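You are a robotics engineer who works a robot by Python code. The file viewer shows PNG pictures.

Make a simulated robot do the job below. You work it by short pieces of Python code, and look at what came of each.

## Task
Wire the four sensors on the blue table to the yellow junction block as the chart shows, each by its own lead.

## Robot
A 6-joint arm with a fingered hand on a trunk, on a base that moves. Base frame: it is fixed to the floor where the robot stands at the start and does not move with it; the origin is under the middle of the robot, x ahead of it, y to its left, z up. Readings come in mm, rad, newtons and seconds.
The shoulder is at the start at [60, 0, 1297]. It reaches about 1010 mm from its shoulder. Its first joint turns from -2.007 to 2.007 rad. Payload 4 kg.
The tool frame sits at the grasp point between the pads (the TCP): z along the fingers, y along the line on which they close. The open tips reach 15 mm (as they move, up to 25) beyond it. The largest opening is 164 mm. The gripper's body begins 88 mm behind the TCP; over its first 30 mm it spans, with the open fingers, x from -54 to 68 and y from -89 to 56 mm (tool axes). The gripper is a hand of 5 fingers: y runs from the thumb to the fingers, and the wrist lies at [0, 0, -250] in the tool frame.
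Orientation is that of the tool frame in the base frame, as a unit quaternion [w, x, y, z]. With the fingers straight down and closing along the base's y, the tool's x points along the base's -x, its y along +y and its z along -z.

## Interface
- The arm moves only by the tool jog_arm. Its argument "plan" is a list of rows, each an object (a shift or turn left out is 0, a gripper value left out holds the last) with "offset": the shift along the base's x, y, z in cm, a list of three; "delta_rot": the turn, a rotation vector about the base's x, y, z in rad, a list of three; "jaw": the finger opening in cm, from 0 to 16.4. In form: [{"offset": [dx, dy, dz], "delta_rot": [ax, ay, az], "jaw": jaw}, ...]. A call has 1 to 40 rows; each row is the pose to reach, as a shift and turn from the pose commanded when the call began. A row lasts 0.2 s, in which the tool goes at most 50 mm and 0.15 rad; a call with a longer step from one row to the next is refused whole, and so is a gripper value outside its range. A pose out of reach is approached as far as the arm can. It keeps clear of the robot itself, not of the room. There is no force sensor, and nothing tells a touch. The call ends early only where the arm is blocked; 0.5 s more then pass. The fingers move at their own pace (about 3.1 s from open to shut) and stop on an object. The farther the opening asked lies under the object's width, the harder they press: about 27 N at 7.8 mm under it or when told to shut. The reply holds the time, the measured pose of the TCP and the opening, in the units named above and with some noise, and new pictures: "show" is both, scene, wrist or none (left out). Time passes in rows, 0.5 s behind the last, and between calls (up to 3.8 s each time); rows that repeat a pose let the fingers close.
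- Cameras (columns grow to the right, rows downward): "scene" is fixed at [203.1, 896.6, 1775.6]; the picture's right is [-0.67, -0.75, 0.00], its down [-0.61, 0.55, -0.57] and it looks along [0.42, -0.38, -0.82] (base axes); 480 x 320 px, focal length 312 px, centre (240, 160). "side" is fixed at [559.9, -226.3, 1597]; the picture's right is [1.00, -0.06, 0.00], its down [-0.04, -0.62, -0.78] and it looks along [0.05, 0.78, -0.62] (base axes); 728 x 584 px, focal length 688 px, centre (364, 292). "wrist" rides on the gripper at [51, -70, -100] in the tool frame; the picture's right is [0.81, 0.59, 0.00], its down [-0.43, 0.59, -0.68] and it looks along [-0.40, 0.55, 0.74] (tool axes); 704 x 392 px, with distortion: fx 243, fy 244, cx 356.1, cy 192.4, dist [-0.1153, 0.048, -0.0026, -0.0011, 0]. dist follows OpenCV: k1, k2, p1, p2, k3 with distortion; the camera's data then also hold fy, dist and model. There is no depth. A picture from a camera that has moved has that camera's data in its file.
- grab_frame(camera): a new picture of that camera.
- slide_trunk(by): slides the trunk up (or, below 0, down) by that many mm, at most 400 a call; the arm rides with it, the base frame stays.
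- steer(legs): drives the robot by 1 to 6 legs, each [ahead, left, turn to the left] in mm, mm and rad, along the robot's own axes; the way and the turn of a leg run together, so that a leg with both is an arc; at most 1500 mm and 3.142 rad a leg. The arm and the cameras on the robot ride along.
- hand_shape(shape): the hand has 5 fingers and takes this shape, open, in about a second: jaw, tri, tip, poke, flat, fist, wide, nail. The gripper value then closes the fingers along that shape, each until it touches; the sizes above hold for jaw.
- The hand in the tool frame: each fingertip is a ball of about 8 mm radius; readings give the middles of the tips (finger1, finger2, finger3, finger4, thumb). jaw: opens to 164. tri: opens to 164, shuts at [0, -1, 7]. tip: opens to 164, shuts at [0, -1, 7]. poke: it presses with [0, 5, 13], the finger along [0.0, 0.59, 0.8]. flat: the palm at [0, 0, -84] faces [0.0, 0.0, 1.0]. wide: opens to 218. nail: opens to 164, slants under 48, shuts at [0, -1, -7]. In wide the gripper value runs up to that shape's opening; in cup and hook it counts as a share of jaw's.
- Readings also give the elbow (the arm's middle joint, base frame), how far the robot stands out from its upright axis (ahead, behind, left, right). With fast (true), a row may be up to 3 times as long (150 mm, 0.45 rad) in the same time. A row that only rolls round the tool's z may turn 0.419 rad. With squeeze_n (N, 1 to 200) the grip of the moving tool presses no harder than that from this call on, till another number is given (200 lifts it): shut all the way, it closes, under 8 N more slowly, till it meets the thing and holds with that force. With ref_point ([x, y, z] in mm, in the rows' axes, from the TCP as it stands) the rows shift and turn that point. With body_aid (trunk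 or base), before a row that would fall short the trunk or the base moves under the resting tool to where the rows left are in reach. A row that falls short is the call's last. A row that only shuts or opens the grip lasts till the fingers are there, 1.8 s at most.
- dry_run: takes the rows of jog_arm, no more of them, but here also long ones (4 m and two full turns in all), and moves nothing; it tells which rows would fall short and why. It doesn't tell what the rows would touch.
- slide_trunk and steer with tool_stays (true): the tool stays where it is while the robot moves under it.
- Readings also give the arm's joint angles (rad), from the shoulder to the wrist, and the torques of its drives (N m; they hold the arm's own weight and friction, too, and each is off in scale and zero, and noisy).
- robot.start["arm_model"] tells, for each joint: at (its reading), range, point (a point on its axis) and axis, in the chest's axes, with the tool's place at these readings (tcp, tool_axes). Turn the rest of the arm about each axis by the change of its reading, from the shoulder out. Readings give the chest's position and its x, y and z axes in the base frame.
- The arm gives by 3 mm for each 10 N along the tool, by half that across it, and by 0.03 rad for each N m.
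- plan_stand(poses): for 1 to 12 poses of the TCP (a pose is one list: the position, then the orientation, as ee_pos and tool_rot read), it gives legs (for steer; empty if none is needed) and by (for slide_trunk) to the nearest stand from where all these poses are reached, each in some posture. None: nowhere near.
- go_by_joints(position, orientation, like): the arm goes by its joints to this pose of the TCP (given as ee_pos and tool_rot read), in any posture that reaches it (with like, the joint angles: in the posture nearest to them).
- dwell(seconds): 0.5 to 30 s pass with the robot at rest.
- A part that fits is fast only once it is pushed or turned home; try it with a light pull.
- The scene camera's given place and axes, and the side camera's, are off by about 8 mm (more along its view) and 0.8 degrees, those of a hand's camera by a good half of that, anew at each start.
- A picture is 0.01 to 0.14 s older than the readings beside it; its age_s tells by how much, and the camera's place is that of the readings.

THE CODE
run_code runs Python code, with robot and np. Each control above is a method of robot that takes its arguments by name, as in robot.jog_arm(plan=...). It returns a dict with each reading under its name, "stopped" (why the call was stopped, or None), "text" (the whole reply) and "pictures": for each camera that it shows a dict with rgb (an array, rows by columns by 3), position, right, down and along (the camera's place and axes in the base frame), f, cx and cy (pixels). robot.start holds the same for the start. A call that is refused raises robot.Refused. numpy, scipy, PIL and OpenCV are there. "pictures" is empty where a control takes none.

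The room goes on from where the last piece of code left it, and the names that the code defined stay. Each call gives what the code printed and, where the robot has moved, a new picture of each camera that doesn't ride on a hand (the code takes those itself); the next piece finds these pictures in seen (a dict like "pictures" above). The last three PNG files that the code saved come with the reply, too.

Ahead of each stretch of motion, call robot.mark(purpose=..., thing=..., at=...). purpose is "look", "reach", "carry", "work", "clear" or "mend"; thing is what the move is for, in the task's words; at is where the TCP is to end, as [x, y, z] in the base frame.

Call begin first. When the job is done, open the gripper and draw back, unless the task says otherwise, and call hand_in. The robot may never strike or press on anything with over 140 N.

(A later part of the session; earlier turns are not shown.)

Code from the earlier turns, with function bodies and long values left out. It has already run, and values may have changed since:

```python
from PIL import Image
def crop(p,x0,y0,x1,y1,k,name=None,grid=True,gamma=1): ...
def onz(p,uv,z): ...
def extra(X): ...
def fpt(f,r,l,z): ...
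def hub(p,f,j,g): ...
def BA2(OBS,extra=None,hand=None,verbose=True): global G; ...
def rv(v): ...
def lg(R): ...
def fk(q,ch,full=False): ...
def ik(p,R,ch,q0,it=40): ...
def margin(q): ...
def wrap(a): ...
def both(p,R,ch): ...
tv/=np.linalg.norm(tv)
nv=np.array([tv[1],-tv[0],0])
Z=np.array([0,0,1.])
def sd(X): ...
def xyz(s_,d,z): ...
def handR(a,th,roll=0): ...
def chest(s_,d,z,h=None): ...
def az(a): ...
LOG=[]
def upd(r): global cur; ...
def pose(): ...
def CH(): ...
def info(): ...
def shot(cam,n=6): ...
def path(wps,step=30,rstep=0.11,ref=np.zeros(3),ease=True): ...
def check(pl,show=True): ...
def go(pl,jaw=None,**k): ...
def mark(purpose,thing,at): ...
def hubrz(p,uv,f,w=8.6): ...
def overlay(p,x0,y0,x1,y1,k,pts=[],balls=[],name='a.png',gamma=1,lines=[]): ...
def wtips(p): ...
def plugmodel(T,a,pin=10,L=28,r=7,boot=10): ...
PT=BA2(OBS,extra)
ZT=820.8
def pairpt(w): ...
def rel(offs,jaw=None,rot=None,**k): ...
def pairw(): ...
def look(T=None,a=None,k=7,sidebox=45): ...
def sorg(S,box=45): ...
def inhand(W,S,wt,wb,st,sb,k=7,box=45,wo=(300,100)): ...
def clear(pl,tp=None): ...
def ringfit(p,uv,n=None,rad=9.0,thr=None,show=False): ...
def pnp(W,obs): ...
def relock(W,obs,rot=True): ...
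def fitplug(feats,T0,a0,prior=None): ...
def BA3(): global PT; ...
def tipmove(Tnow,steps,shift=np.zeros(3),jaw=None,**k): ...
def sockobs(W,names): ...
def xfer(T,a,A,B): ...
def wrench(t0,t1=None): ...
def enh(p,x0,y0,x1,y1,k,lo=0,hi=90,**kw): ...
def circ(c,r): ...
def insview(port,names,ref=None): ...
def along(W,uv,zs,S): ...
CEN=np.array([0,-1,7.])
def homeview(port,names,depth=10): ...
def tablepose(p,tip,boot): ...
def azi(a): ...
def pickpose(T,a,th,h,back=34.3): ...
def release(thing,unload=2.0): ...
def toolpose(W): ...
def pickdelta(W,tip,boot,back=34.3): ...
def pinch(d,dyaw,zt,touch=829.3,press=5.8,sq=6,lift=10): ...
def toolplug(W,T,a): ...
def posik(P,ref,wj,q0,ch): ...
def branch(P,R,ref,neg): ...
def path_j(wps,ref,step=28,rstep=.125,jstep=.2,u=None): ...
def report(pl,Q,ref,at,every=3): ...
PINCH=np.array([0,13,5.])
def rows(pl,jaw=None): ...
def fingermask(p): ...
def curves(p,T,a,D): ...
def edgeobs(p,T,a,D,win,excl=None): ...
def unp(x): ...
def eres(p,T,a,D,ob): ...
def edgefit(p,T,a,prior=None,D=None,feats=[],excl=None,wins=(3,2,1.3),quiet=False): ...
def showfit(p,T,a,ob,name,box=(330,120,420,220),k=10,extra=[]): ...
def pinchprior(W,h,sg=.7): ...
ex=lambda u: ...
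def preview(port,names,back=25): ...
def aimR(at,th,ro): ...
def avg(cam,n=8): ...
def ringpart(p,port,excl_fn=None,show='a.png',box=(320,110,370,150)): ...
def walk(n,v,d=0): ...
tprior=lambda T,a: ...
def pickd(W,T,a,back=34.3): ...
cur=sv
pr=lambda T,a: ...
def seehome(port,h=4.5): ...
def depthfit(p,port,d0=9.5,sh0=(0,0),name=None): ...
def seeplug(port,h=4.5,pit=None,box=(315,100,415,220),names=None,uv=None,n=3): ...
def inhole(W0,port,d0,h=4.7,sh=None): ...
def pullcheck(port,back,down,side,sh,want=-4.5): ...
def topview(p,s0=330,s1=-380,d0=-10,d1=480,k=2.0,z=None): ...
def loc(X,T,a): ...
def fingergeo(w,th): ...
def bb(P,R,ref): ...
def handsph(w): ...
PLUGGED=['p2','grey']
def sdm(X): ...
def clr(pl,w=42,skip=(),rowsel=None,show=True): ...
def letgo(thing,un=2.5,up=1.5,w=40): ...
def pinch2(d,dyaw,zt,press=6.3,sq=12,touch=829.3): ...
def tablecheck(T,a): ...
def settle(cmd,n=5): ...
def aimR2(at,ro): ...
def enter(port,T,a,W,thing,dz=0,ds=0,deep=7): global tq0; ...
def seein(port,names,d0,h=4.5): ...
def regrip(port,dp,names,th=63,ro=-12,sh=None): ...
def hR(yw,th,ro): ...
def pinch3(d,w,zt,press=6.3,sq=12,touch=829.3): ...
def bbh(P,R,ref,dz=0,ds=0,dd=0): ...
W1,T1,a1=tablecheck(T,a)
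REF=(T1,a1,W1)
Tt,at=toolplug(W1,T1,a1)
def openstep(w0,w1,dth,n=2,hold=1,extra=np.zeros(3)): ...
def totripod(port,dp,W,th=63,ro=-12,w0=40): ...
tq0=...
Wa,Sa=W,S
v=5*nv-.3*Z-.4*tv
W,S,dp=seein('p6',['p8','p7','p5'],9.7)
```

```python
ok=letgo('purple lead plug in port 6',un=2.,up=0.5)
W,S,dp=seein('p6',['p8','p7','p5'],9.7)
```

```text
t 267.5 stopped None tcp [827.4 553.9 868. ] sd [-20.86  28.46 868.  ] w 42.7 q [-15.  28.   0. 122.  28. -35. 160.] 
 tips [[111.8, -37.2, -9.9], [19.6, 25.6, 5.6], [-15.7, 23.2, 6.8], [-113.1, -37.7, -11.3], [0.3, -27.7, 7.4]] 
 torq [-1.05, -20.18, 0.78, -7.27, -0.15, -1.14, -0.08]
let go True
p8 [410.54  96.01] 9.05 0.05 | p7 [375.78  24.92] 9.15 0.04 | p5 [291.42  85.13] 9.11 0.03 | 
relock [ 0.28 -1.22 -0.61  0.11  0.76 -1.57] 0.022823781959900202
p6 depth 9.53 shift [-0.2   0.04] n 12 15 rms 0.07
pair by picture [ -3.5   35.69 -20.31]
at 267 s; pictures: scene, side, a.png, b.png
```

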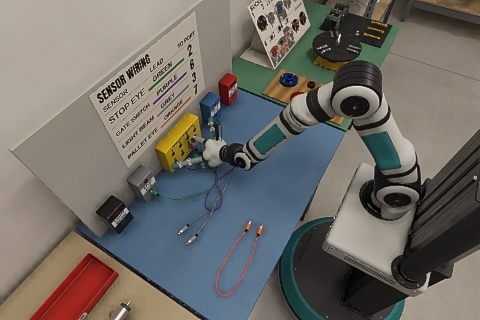

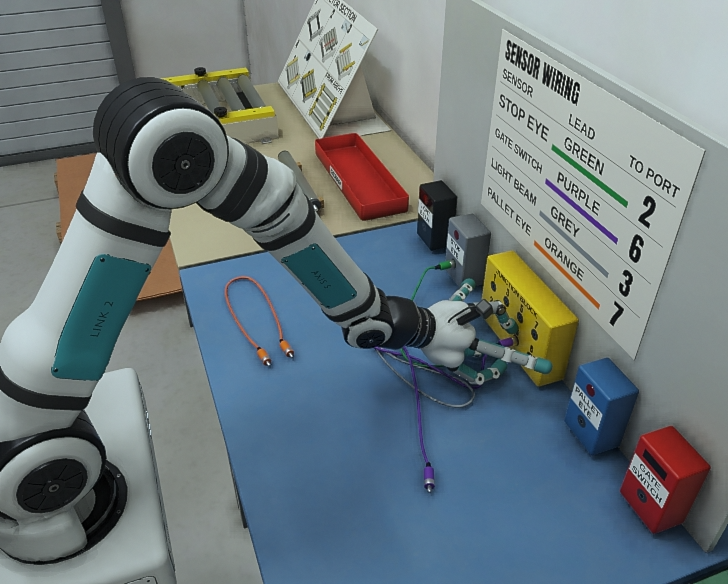

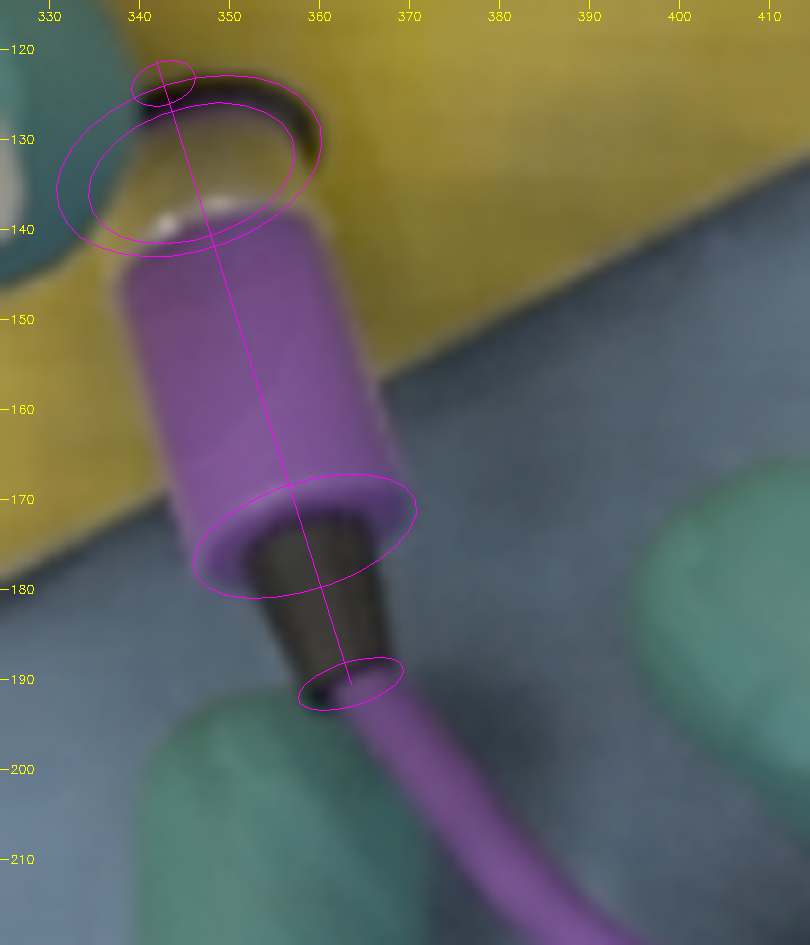

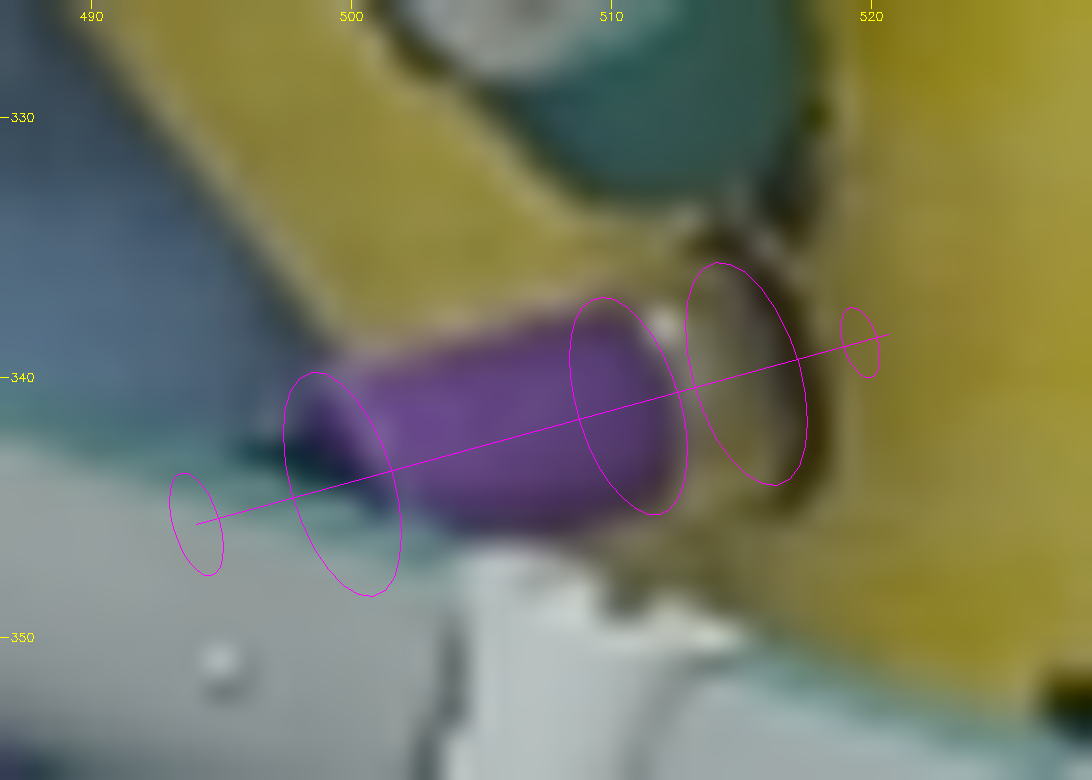

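```python
PLUGGED.append('p6')
S=shot('side',6)
Image.fromarray(crop(S,405,455,455,505,18)).save('a.png')
Image.fromarray(topview(S,s0=380,s1=-380,d0=-10,d1=480,k=1.6,z=ZT+3)).save('b.png')
for dz in(100,140,180,280):
    print(dz,'P1',bbh(xyz(-170,217,822),hR(-113,49,0),pairpt(42),dz=dz)[1],'O',bbh(xyz(140,350,822),hR(-85,49,0),pairpt(42),dz=dz)[1])
    for ro in(-15,-18):
        print('   ',ro,bbh(PT['red']-28*nv,hR(0,49,ro),PINCH,dz=dz)[1],bbh(PT['red']-10*nv,hR(0,64,ro),CEN,dz=dz)[1])
```

```text
100 P1 [-13, 48, 100, 140, -72, 153] O [-56, 48, 99, 151, -77, 159]
    -15 [19, 39, 112, -12, -22, 168] [22, 46, 113, -18, -45, 170]
    -18 [18, 39, 112, -5, -23, 159] [21, 46, 113, -16, -46, 166]
140 P1 [-13, 53, 98, 140, -69, 155] O [-56, 53, 96, 150, -74, 161]
    -15 [19, 45, 110, -10, -26, 166] [22, 52, 110, -17, -48, 169]
    -18 [18, 45, 110, -4, -27, 159] [21, 52, 110, -15, -49, 165]
180 P1 [-13, 58, 95, 139, -67, 157] O [-56, 59, 94, 150, -72, 162]
    -15 [19, 50, 108, -9, -29, 165] [22, 58, 107, -17, -51, 168]
    -18 [18, 51, 108, -4, -30, 158] [21, 58, 107, -14, -51, 164]
280 P1 [-13, 73, 85, 138, -64, 160] O [-56, 73, 84, 149, -68, 165]
    -15 [19, 65, 99, -8, -35, 163] [22, 74, 96, -16, -55, 167]
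    -18 [18, 65, 99, -3, -36, 158] [21, 74, 96, -14, -55, 163]
at 267 s; pictures: a.png, b.png
```

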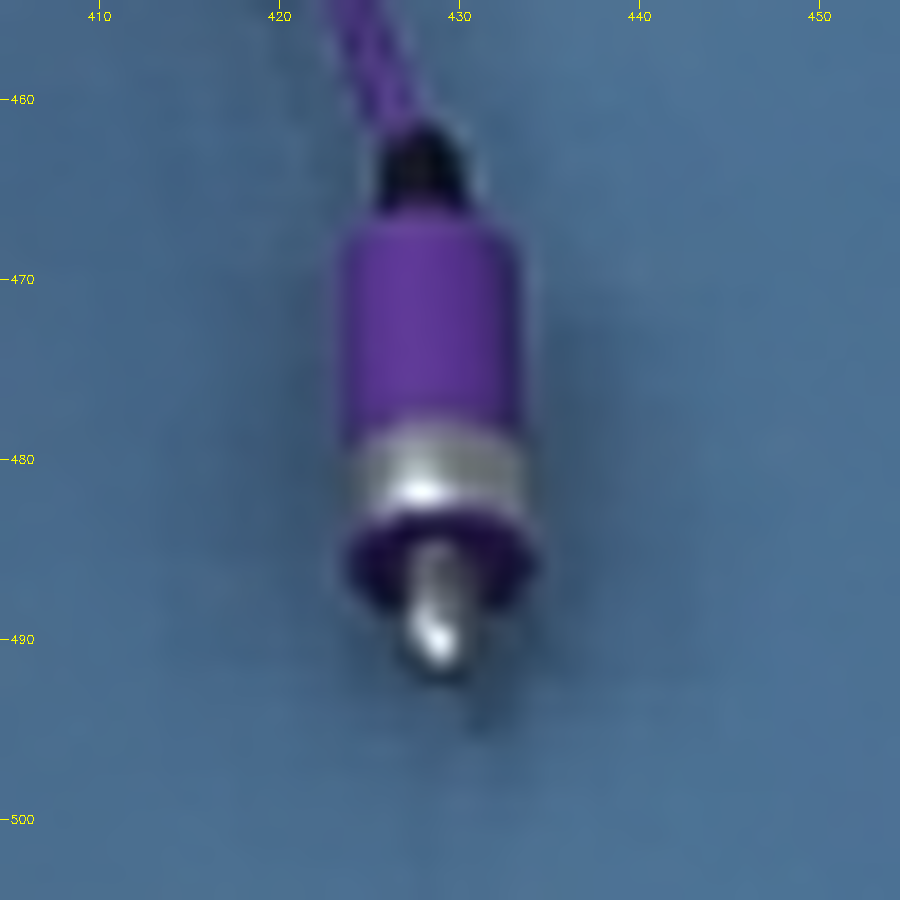

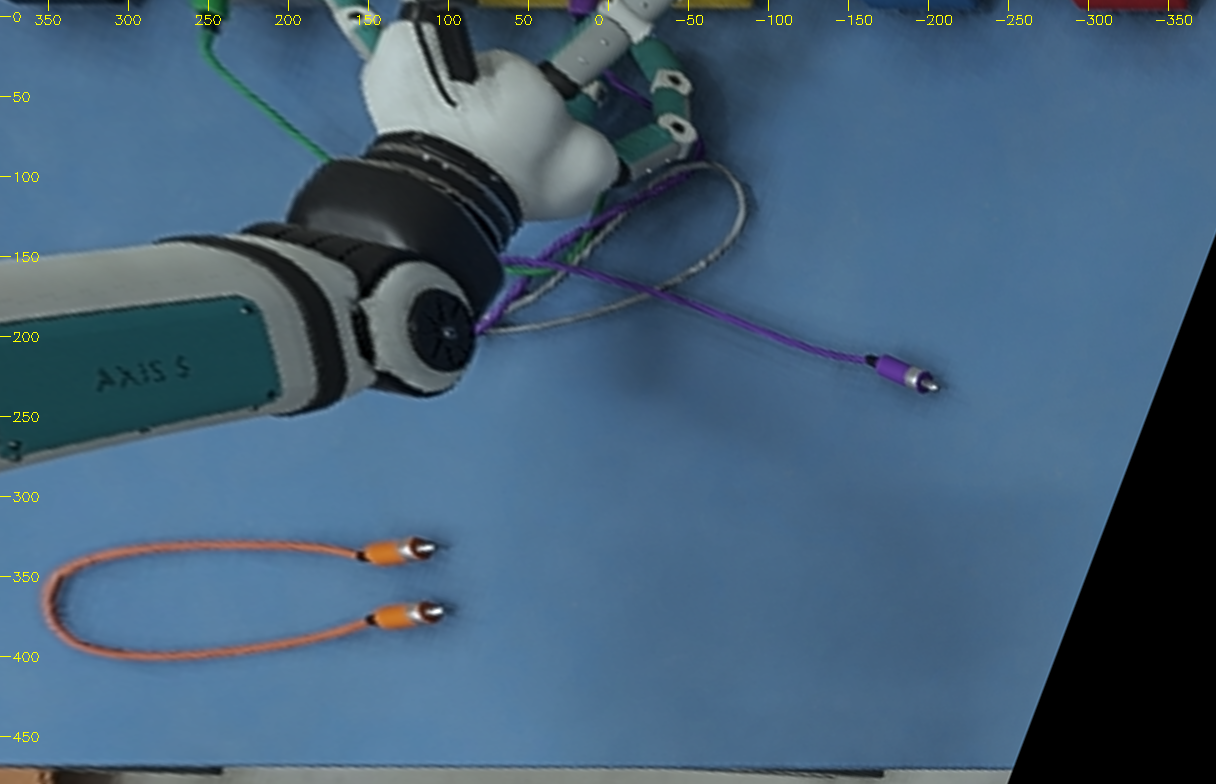

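```python
mark('clear','purple lead plug in port 6',pose()[0]-16*nv+165*Z)
rel([-5*nv+1*tv+3*Z,-12*nv+2.5*tv+12*Z,-16*nv+3*tv+25*Z],jaw=42)
r=upd(robot.slide_trunk(by=140));info()
W=shot('wrist',3);S=shot('side',4)
Image.fromarray(W['rgb'].astype(np.uint8)).resize((1408,784),Image.BICUBIC).save('a.png')
Image.fromarray(topview(S,s0=300,s1=-150,d0=-10,d1=280,k=2.8,z=ZT+3)).save('b.png')
Image.fromarray(crop(S,470,295,530,360,15,gamma=.7)).save('c.png')
```

```text
t 268.6 stopped None tcp [809.8 551.8 892.3] sd [-17.74  45.9  892.3 ] w 42.7 q [-16.  23.   0. 125.  31. -34. 158.] 
 tips [[111.8, -37.2, -9.9], [16.5, 23.5, 6.6], [-17.3, 23.9, 6.3], [-113.1, -37.7, -11.3], [-0.4, -29.1, 6.7]] 
 torq [-0.85, -18.35, 0.84, -8.75, -0.2, -1.23, -0.08]
t 270.9 stopped None tcp [ 809.6  552.6 1031.9] sd [ -16.91   45.86 1031.9 ] w 42.7 q [-16.  22.   0. 125.  31. -33. 157.] 
 tips [[111.8, -37.2, -9.9], [16.5, 23.5, 6.6], [-17.3, 23.9, 6.3], [-113.1, -37.7, -11.3], [-0.4, -29.1, 6.7]] 
 torq [-1.29, -19.1, 0.78, -8.4, -0.18, -1.15, -0.12]
at 271 s; pictures: scene, side, a.png, b.png, c.png
```

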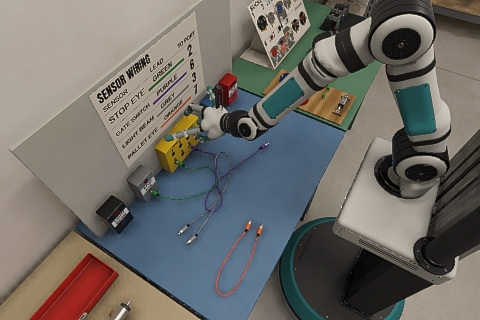

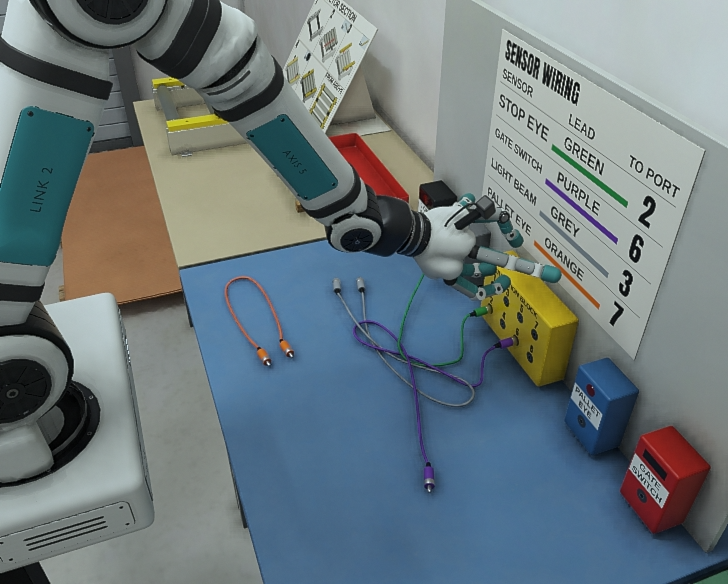

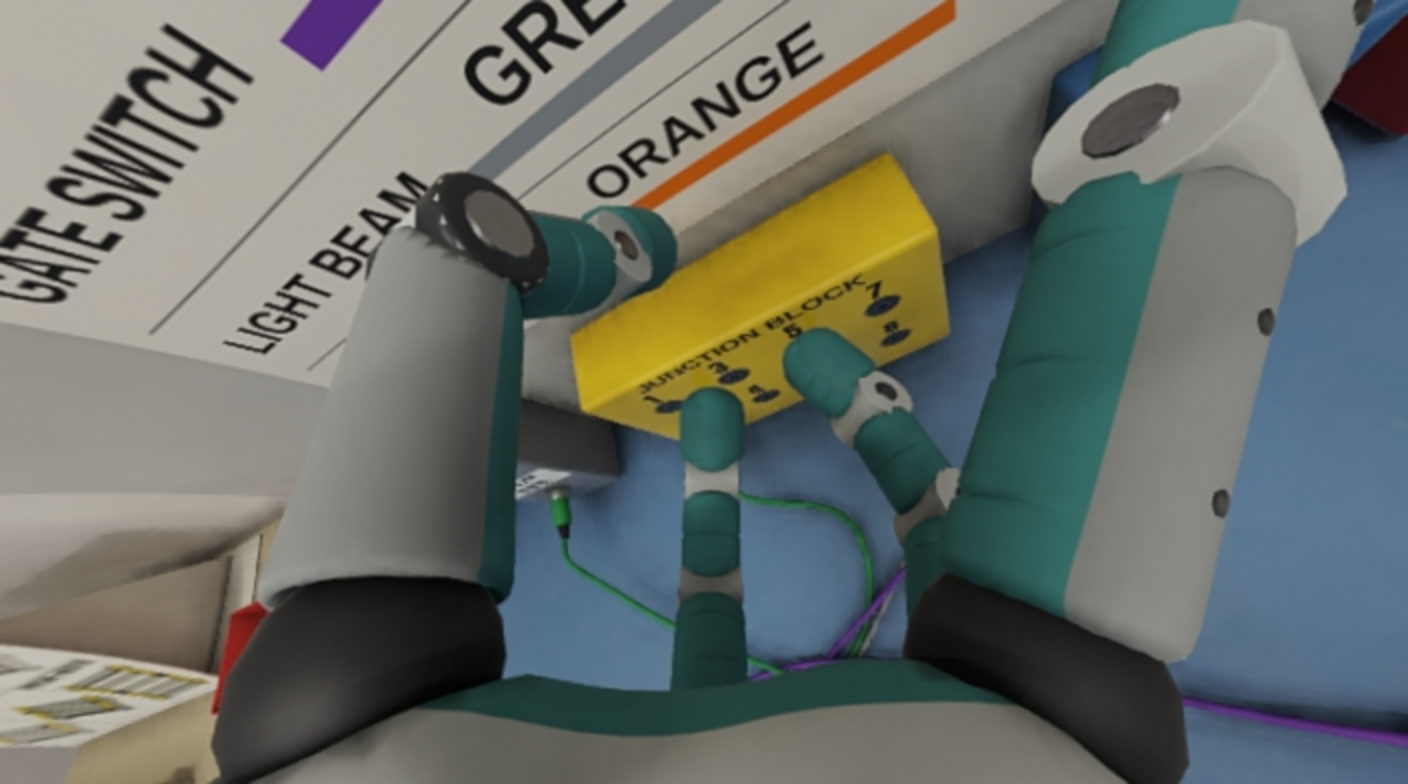

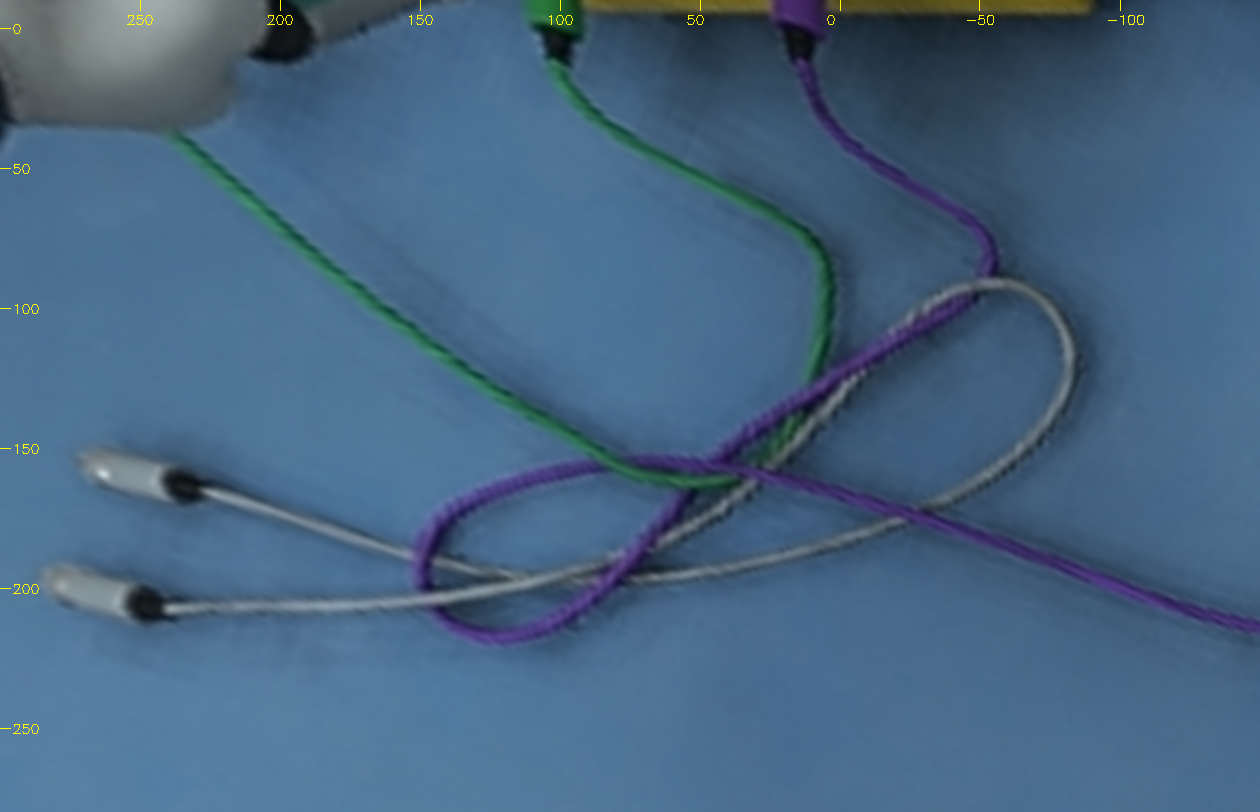

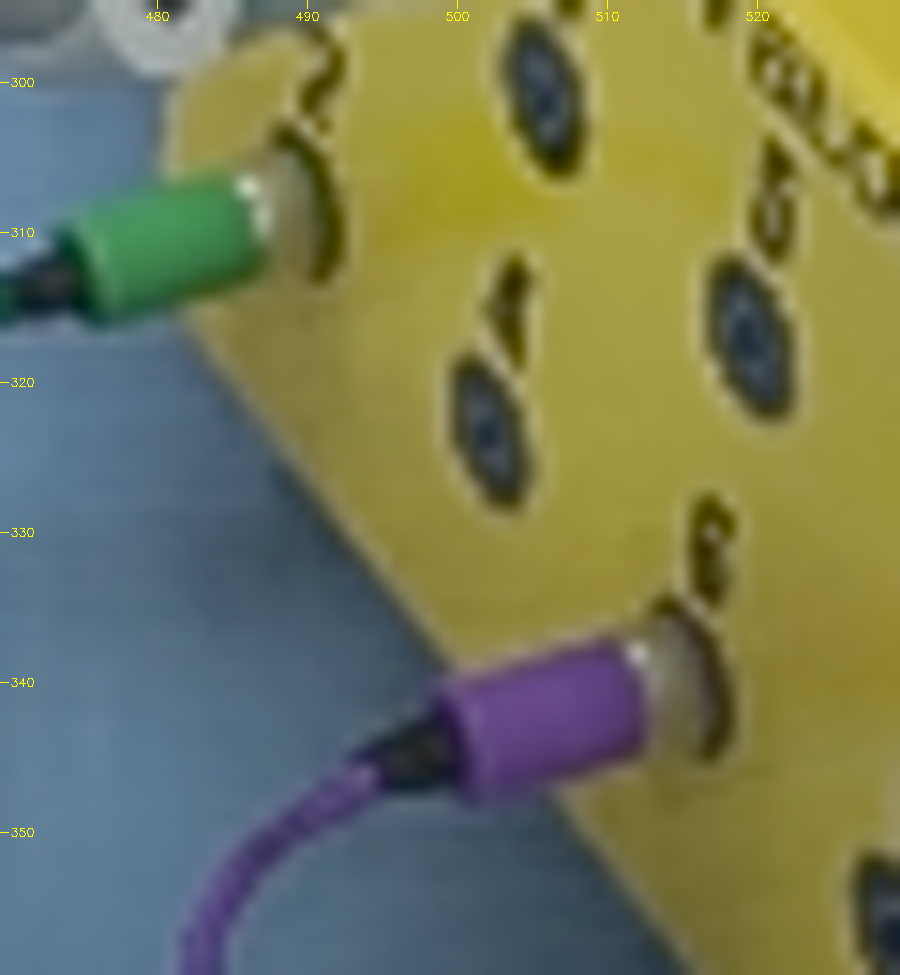

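```python
T,a=tablepose(S,(429,491.5),(427.7,461.8));T,a,ob=edgefit(S,T,a,prior=tprior,wins=(2,1.3,1))
P,R1=pickpose(T,a,49,13);ref=pairpt(42)
qe=branch(P,R1,ref,True);print(np.degrees(qe).round())
q0=np.array(cur['joint angles']);P0=pose()[0]+pose()[1]@ref
def mid(q0,qe,f): return q0[4:]+(qe[4:]-q0[4:])*f
wps=[(P0+(P-P0)*[.6,.6,.35],mid(q0,qe,.55)),(P+Z*35-6*a,mid(q0,qe,.97)),(P,qe[4:])]
pl,Q=path_j(wps,ref,step=28,rstep=.12)
aT=R1.T@a;report(pl,Q,ref,aT);clr(pl,42)
```

```text
tip [-207.93  233.9   827.8 ] len 48.4 az rel -112.9
fit: tip [-209.1  234.   827.6] yaw -112.5 pitch -0.0 n 61 rms 0.15 sig [0.28 0.2  0.1 ] [0.51 0.17]
[-13.  49.   0. 100. 139. -70. 154.]
0 [ -22.   54. 1007.] az -1.0 pitch 14.0 wrist [  -9.  271. 1145.] q [-17.  22. 126.  33. -34. 157.]
3 [-57.  91. 990.] az -19.0 pitch 13.0 wrist [   4.  297. 1133.] q [-20.  22. 129.  54. -41. 156.]
6 [-91. 129. 968.] az -39.0 pitch 10.0 wrist [  25.  303. 1118.] q [-23.  24. 129.  76. -48. 156.]
9 [-119.  160.  944.] az -58.0 pitch 8.0 wrist [  41.  284. 1103.] q [-24.  29. 124.  96. -55. 155.]
12 [-141.  187.  925.] az -78.0 pitch 5.0 wrist [  43.  249. 1095.] q [-22.  33. 118. 113. -61. 155.]
15 [-159.  209.  901.] az -97.0 pitch 1.0 wrist [  23.  202. 1083.] q [-18.  38. 110. 129. -67. 154.]
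18 [-174.  220.  849.] az -112.0 pitch -0.0 wrist [  -9.  155. 1035.] q [-13.  48. 101. 139. -70. 154.]
19 [-175.  220.  842.] az -113.0 pitch -0.0 wrist [ -10.  152. 1028.] q [-13.  49. 100. 139. -70. 154.]
rows 20 margin 10.8
tips min d [44. 55. 54. 39. 30.] min z [899. 842. 842. 900. 882.]
clear: {'table': (12.5, 19, 'f3')}
at 271 s; pictures: none, as the robot has not moved
```

```python
mark('reach','purple lead plug for the GATE SWITCH',pl[-1][0])
go(pl,42,squeeze_n=12)
W,S=look(T,a)
T,a,ob=edgefit(W,T,a,prior=tprior,wins=(6,3,2,1.3))
d,dyaw,zt=pickd(W,T,a)
showfit(W,T,a,ob,'c.png',box=(330,120,430,230),k=8)
```

```text
t 275.4 stopped None tcp [689.8 339.1 864.6] sd [-186.21  222.7   864.6 ] w 42.7 q [-13.  49.   0. 100. 139. -70. 154.] 
 tips [[111.8, -37.2, -9.9], [16.5, 23.5, 6.6], [-17.3, 23.9, 6.3], [-113.1, -37.7, -11.3], [-0.4, -29.1, 6.7]] 
 torq [-1.47, -24.27, 1.02, -6.29, -0.57, -0.91, -0.03]
 miss [ 1.58 -1.1   0.33] [-0.33  0.15  0.08]
fit: tip [-208.97  232.63  827.6 ] yaw -112.1 pitch 0.0 n 54 rms 0.13 sig [0.19 0.07 0.1 ] [0.32 0.17]
shift along -1.2 left -0.9 yaw 0.5 pair z 842.7 842.8
at 275 s; pictures: scene, side, a.png, b.png, c.png
```

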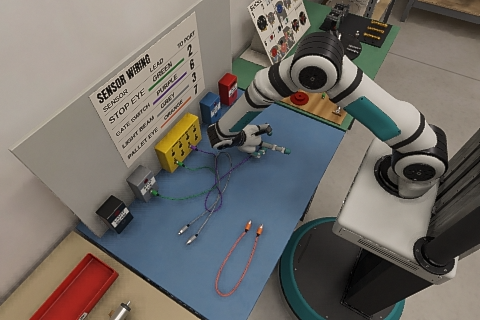

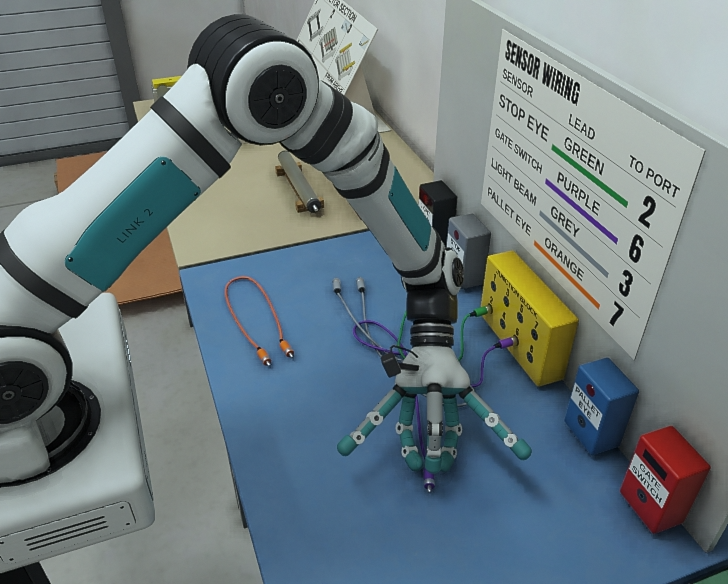

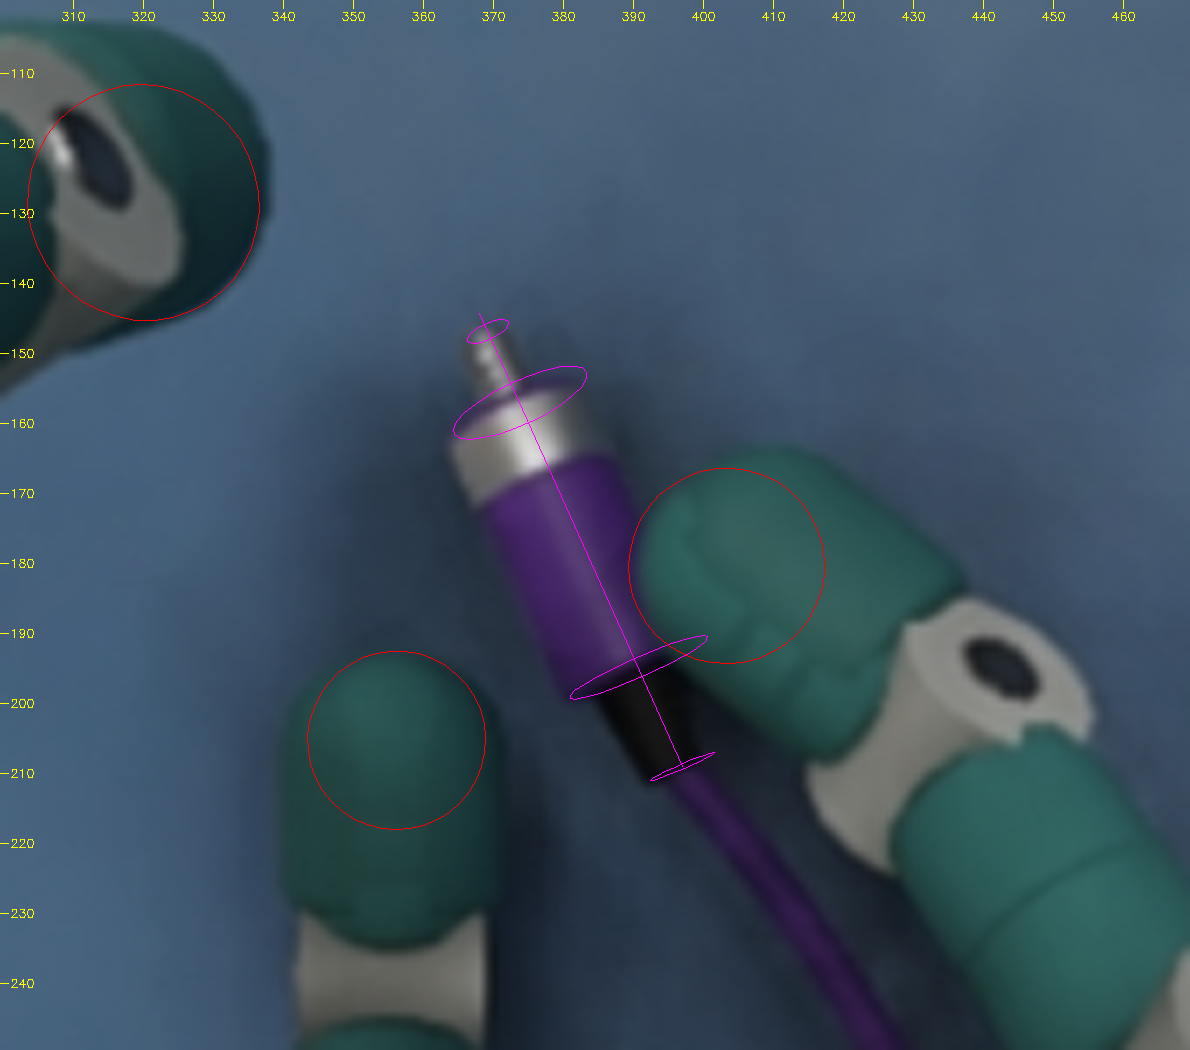

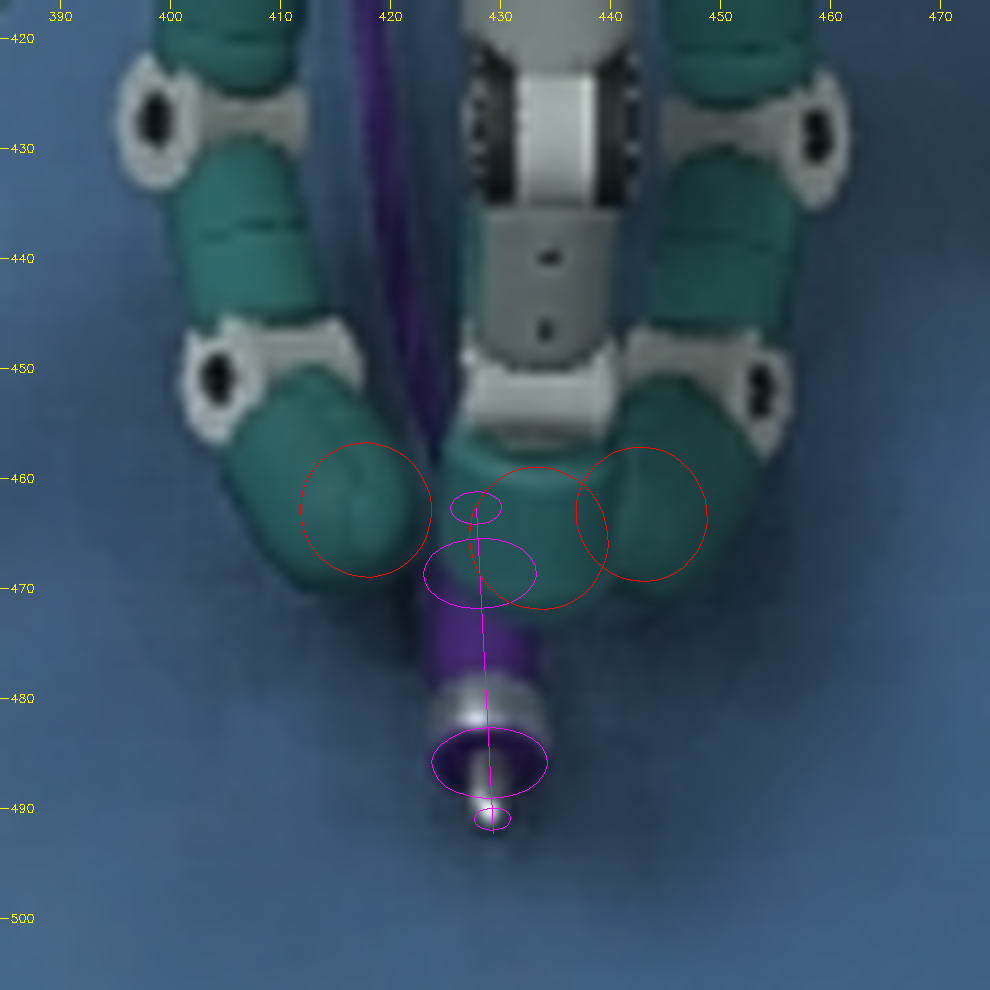

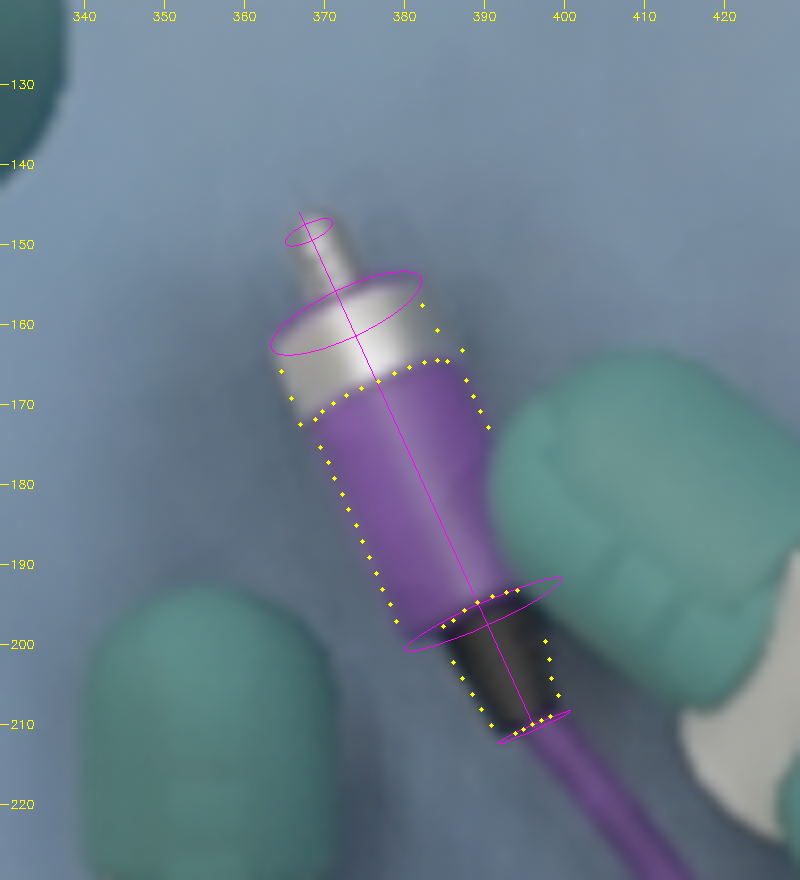

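```python
def dopinch(thing,press=6.5):
    global W1,T1,a1,REF,Tt,at
    mark('reach',thing,pose()[0]+d-Z*(zt-823))
    n0=len(LOG)
    pinch2(d,dyaw,zt,press=press)
    print([(r['time_s'],r['width'],r['fingertips'][1],r['fingertips'][2]) for r in LOG[n0:]])
    W1,T1,a1=tablecheck(T,a);REF=(T1,a1,W1);Tt,at=toolplug(W1,T1,a1)
dopinch('purple lead plug for the GATE SWITCH')
```

```text
t 279.1 stopped None tcp [688.5 340.7 844.9] sd [-184.3   223.48  844.9 ] w 16.7 q [-13.  52.   0.  99. 139. -69. 155.] 
 tips [[89.6, -29.3, 5.3], [11.1, 5.9, 3.7], [-12.8, 9.9, 4.9], [-91.4, -29.9, 5.2], [0.2, -5.8, 0.8]] 
 torq [-0.99, -24.22, 1.01, -6.08, -0.5, -1.01, -0.12]
t 279.7 stopped None tcp [688.5 340.5 845.8] sd [-184.5   223.54  845.8 ] w 15.8 q [-13.  52.   0.  99. 139. -69. 155.] 
 tips [[110.7, -36.1, -9.6], [14.6, 14.6, 8.8], [-11.5, 14.3, 7.5], [-108.4, -35.4, -7.3], [-0.3, -16.3, 7.2]] 
 torq [-1.36, -23.86, 0.79, -6.32, -0.23, -0.53, -0.12]
pair [-180.91  223.76  829.53]
[(279.1, 16.7, [11.1, 5.9, 3.7], [-12.8, 9.9, 4.9]), (279.7, 15.8, [14.6, 14.6, 8.8], [-11.5, 14.3, 7.5])]
fit: tip [-213.8   237.04  827.54] yaw -112.0 pitch 0.0 n 49 rms 0.2 sig [0.19 0.08 0.12] [0.33 0.17]
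tip in tool [ 1.02 -7.38 35.45] theta 49.4 yaw -0.5 pinch behind tip 34.9 pair above axis 1.2 lat 0.3
pic-reading [-0.33 -0.49 -0.79]
tip in tool [ 1.02 -7.38 35.45] theta 49.4 yaw -0.5 pinch behind tip 34.9 pair above axis 1.2 lat 0.3
at 280 s; pictures: scene, side, a.png, b.png
```

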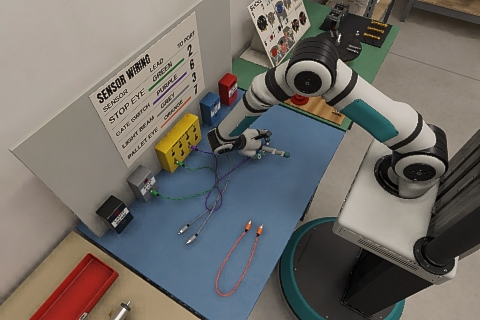

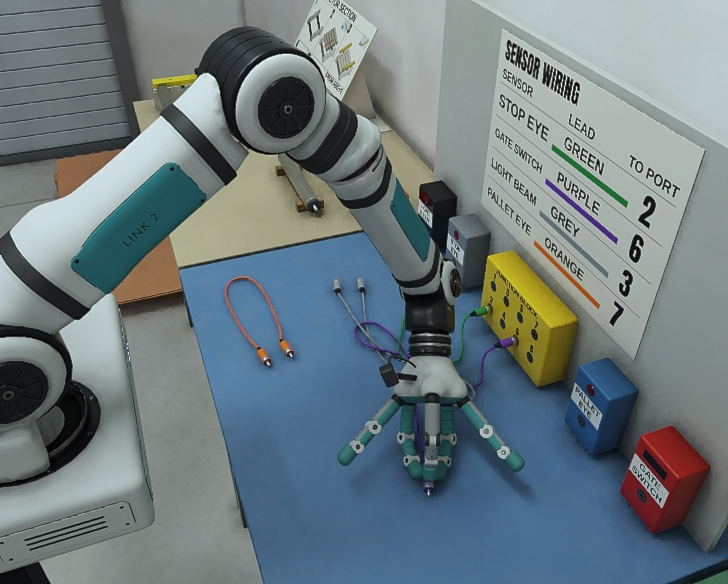

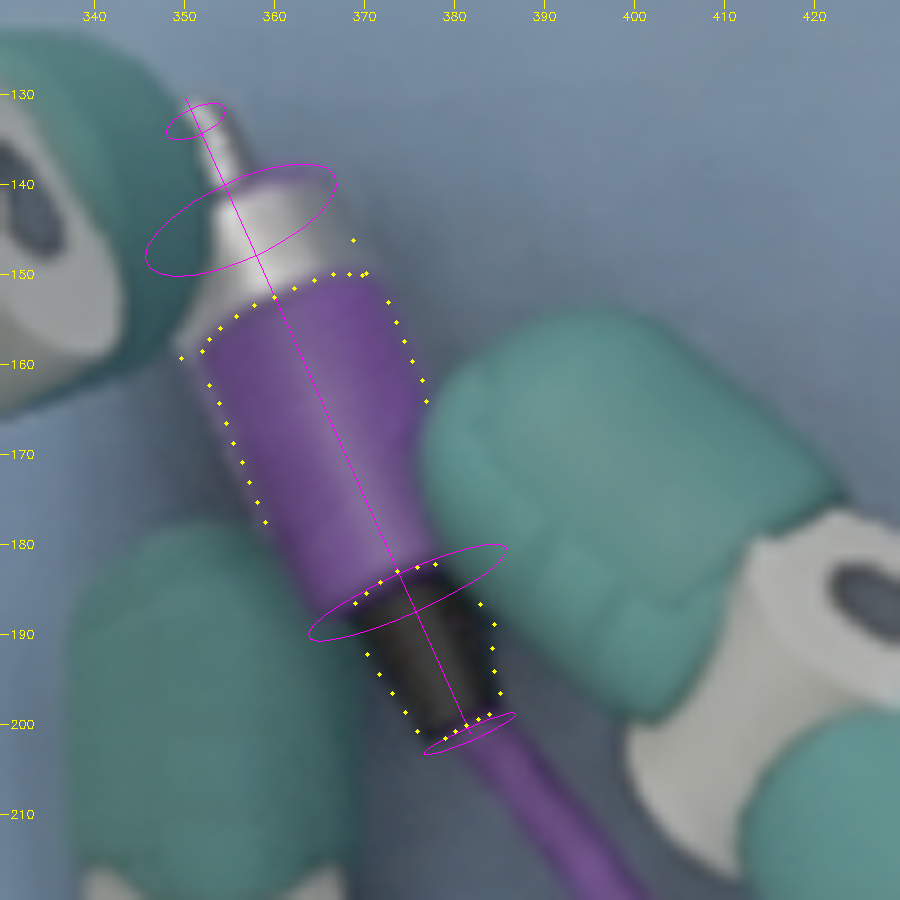

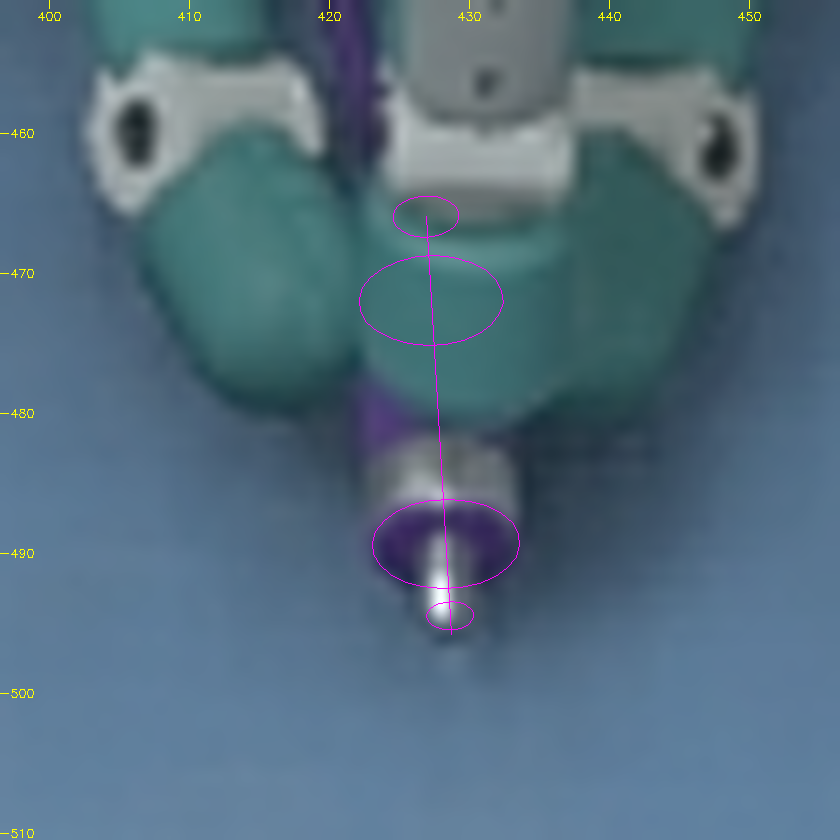

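```python
Rg=aimR2(at,-18);Pg=PT['red']-17*nv+0.8*Z
qe=branch(Pg,Rg,Tt,True);q0=np.array(cur['joint angles']);P0=pose()[0]+pose()[1]@Tt
wps=[(P0+14*Z,q0[4:]),(xyz(-262,195,872),mid(q0,qe,.33)),(xyz(-310,110,876),mid(q0,qe,.72)),(Pg-28*nv+4*Z+2*tv,mid(q0,qe,.97)),(Pg,qe[4:])]
pl,Q=path_j(wps,Tt,step=20,rstep=.11)
report(pl,Q,Tt,at,every=2);clr(pl,16);print(sd(pl[-1][0]+pl[-1][1]@Tt),np.degrees(lg(pl[-1][1]@Rg.T)))
clr([(Pg+27*nv-Rg@Tt,Rg)],16)
```

```text
0 [-213.  237.  832.] az -112.0 pitch -0.0 wrist [  -9.  152. 1013.] q [-13.  51.  99. 139. -69. 155.]
2 [-219.  233.  855.] az -106.0 pitch 0.0 wrist [  -4.  174. 1033.] q [-14.  47. 105. 134. -68. 155.]
4 [-230.  225.  863.] az -94.0 pitch 4.0 wrist [   3.  208. 1028.] q [-16.  45. 110. 124. -65. 156.]
6 [-241.  215.  867.] az -82.0 pitch 6.0 wrist [  -3.  241. 1022.] q [-17.  43. 116. 112. -62. 156.]
8 [-254.  204.  871.] az -70.0 pitch 7.0 wrist [ -21.  272. 1020.] q [-15.  41. 123. 100. -58. 156.]
10 [-268.  187.  873.] az -58.0 pitch 7.0 wrist [ -52.  296. 1024.] q [-12.  38. 128.  85. -54. 156.]
12 [-286.  161.  875.] az -46.0 pitch 5.0 wrist [ -98.  307. 1032.] q [ -5.  36. 131.  66. -49. 157.]
14 [-303.  128.  876.] az -34.0 pitch 4.0 wrist [-150.  305. 1039.] q [  3.  35. 132.  46. -43. 158.]
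16 [-314.   97.  875.] az -22.0 pitch 2.0 wrist [-196.  296. 1043.] q [ 10.  35. 130.  27. -38. 158.]
18 [-321.   69.  872.] az -10.0 pitch 0.0 wrist [-237.  281. 1044.] q [ 15.  36. 125.  10. -33. 159.]
20 [-329.   33.  866.] az -2.0 pitch -0.0 wrist [-266.  252. 1039.] q [ 18.  40. 119.  -2. -30. 159.]
22 [-330.   16.  864.] az -0.0 pitch 0.0 wrist [-271.  238. 1034.] q [ 18.  42. 116.  -4. -29. 159.]
22 [-330.   16.  864.] az -0.0 pitch 0.0 wrist [-271.  238. 1034.] q [ 18.  42. 116.  -4. -29. 159.]
rows 23 margin 11.6
tips min d [33. 51. 51. 29. 32.] min z [883. 833. 834. 876. 858.]
clear: {'table': (6.1, 0, 'f2'), 'blue': (24.3, 22, 'f4')}
[-329.68   16.11  863.6 ] [ 0.   -0.01 -0.01]
clear: {'blue': (-2.7, 0, 'f4'), 'red': (-1.2, 0, 'th')}
at 280 s; pictures: none, as the robot has not moved
```

```python
mark('carry','purple lead plug for the GATE SWITCH',pl[-1][0])
go(pl)
W,S,T,a,T0,a0=seeplug('red',h=2.5,names=['red'])
```

```text
t 284.9 stopped None tcp [898.1 259.5 878. ] sd [-323.08   46.65  878.  ] w 16.7 q [ 18.  41.   0. 116.  -5. -28. 159.] 
 tips [[112.1, -37.4, -10.2], [9.1, 13.1, 7.6], [-9.9, 12.8, 6.4], [-112.2, -37.0, -11.2], [-0.3, -16.3, 7.2]] 
 torq [-1.1, -22.96, 0.91, -6.64, -0.02, -1.15, -0.05]
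 miss [ 1.12  0.32 -1.82] [-0.08  0.49  0.35]
red [341.39 107.5 ] 9.28 0.08 | 
relock [ 0.28  0.11  0.17  0.08 -0.21  0.  ] 0.001034004408580813
pred [ 0.94 16.94  0.53] yaw 0.0 pitch -0.5
fit: tip [-330.57   12.37  863.66] yaw -2.3 pitch -0.5 n 9 rms 0.43 sig [0.64 2.22 1.15] [3.  0.2]
[-0.89 13.26  0.86]
tip in tool [ 2.84 -9.61 38.4 ] theta 50.1 yaw 1.8 pinch behind tip 38.6 pair above axis 2.8 lat -2.0
at 285 s; pictures: scene, side, a.png, b.png, c.png
```

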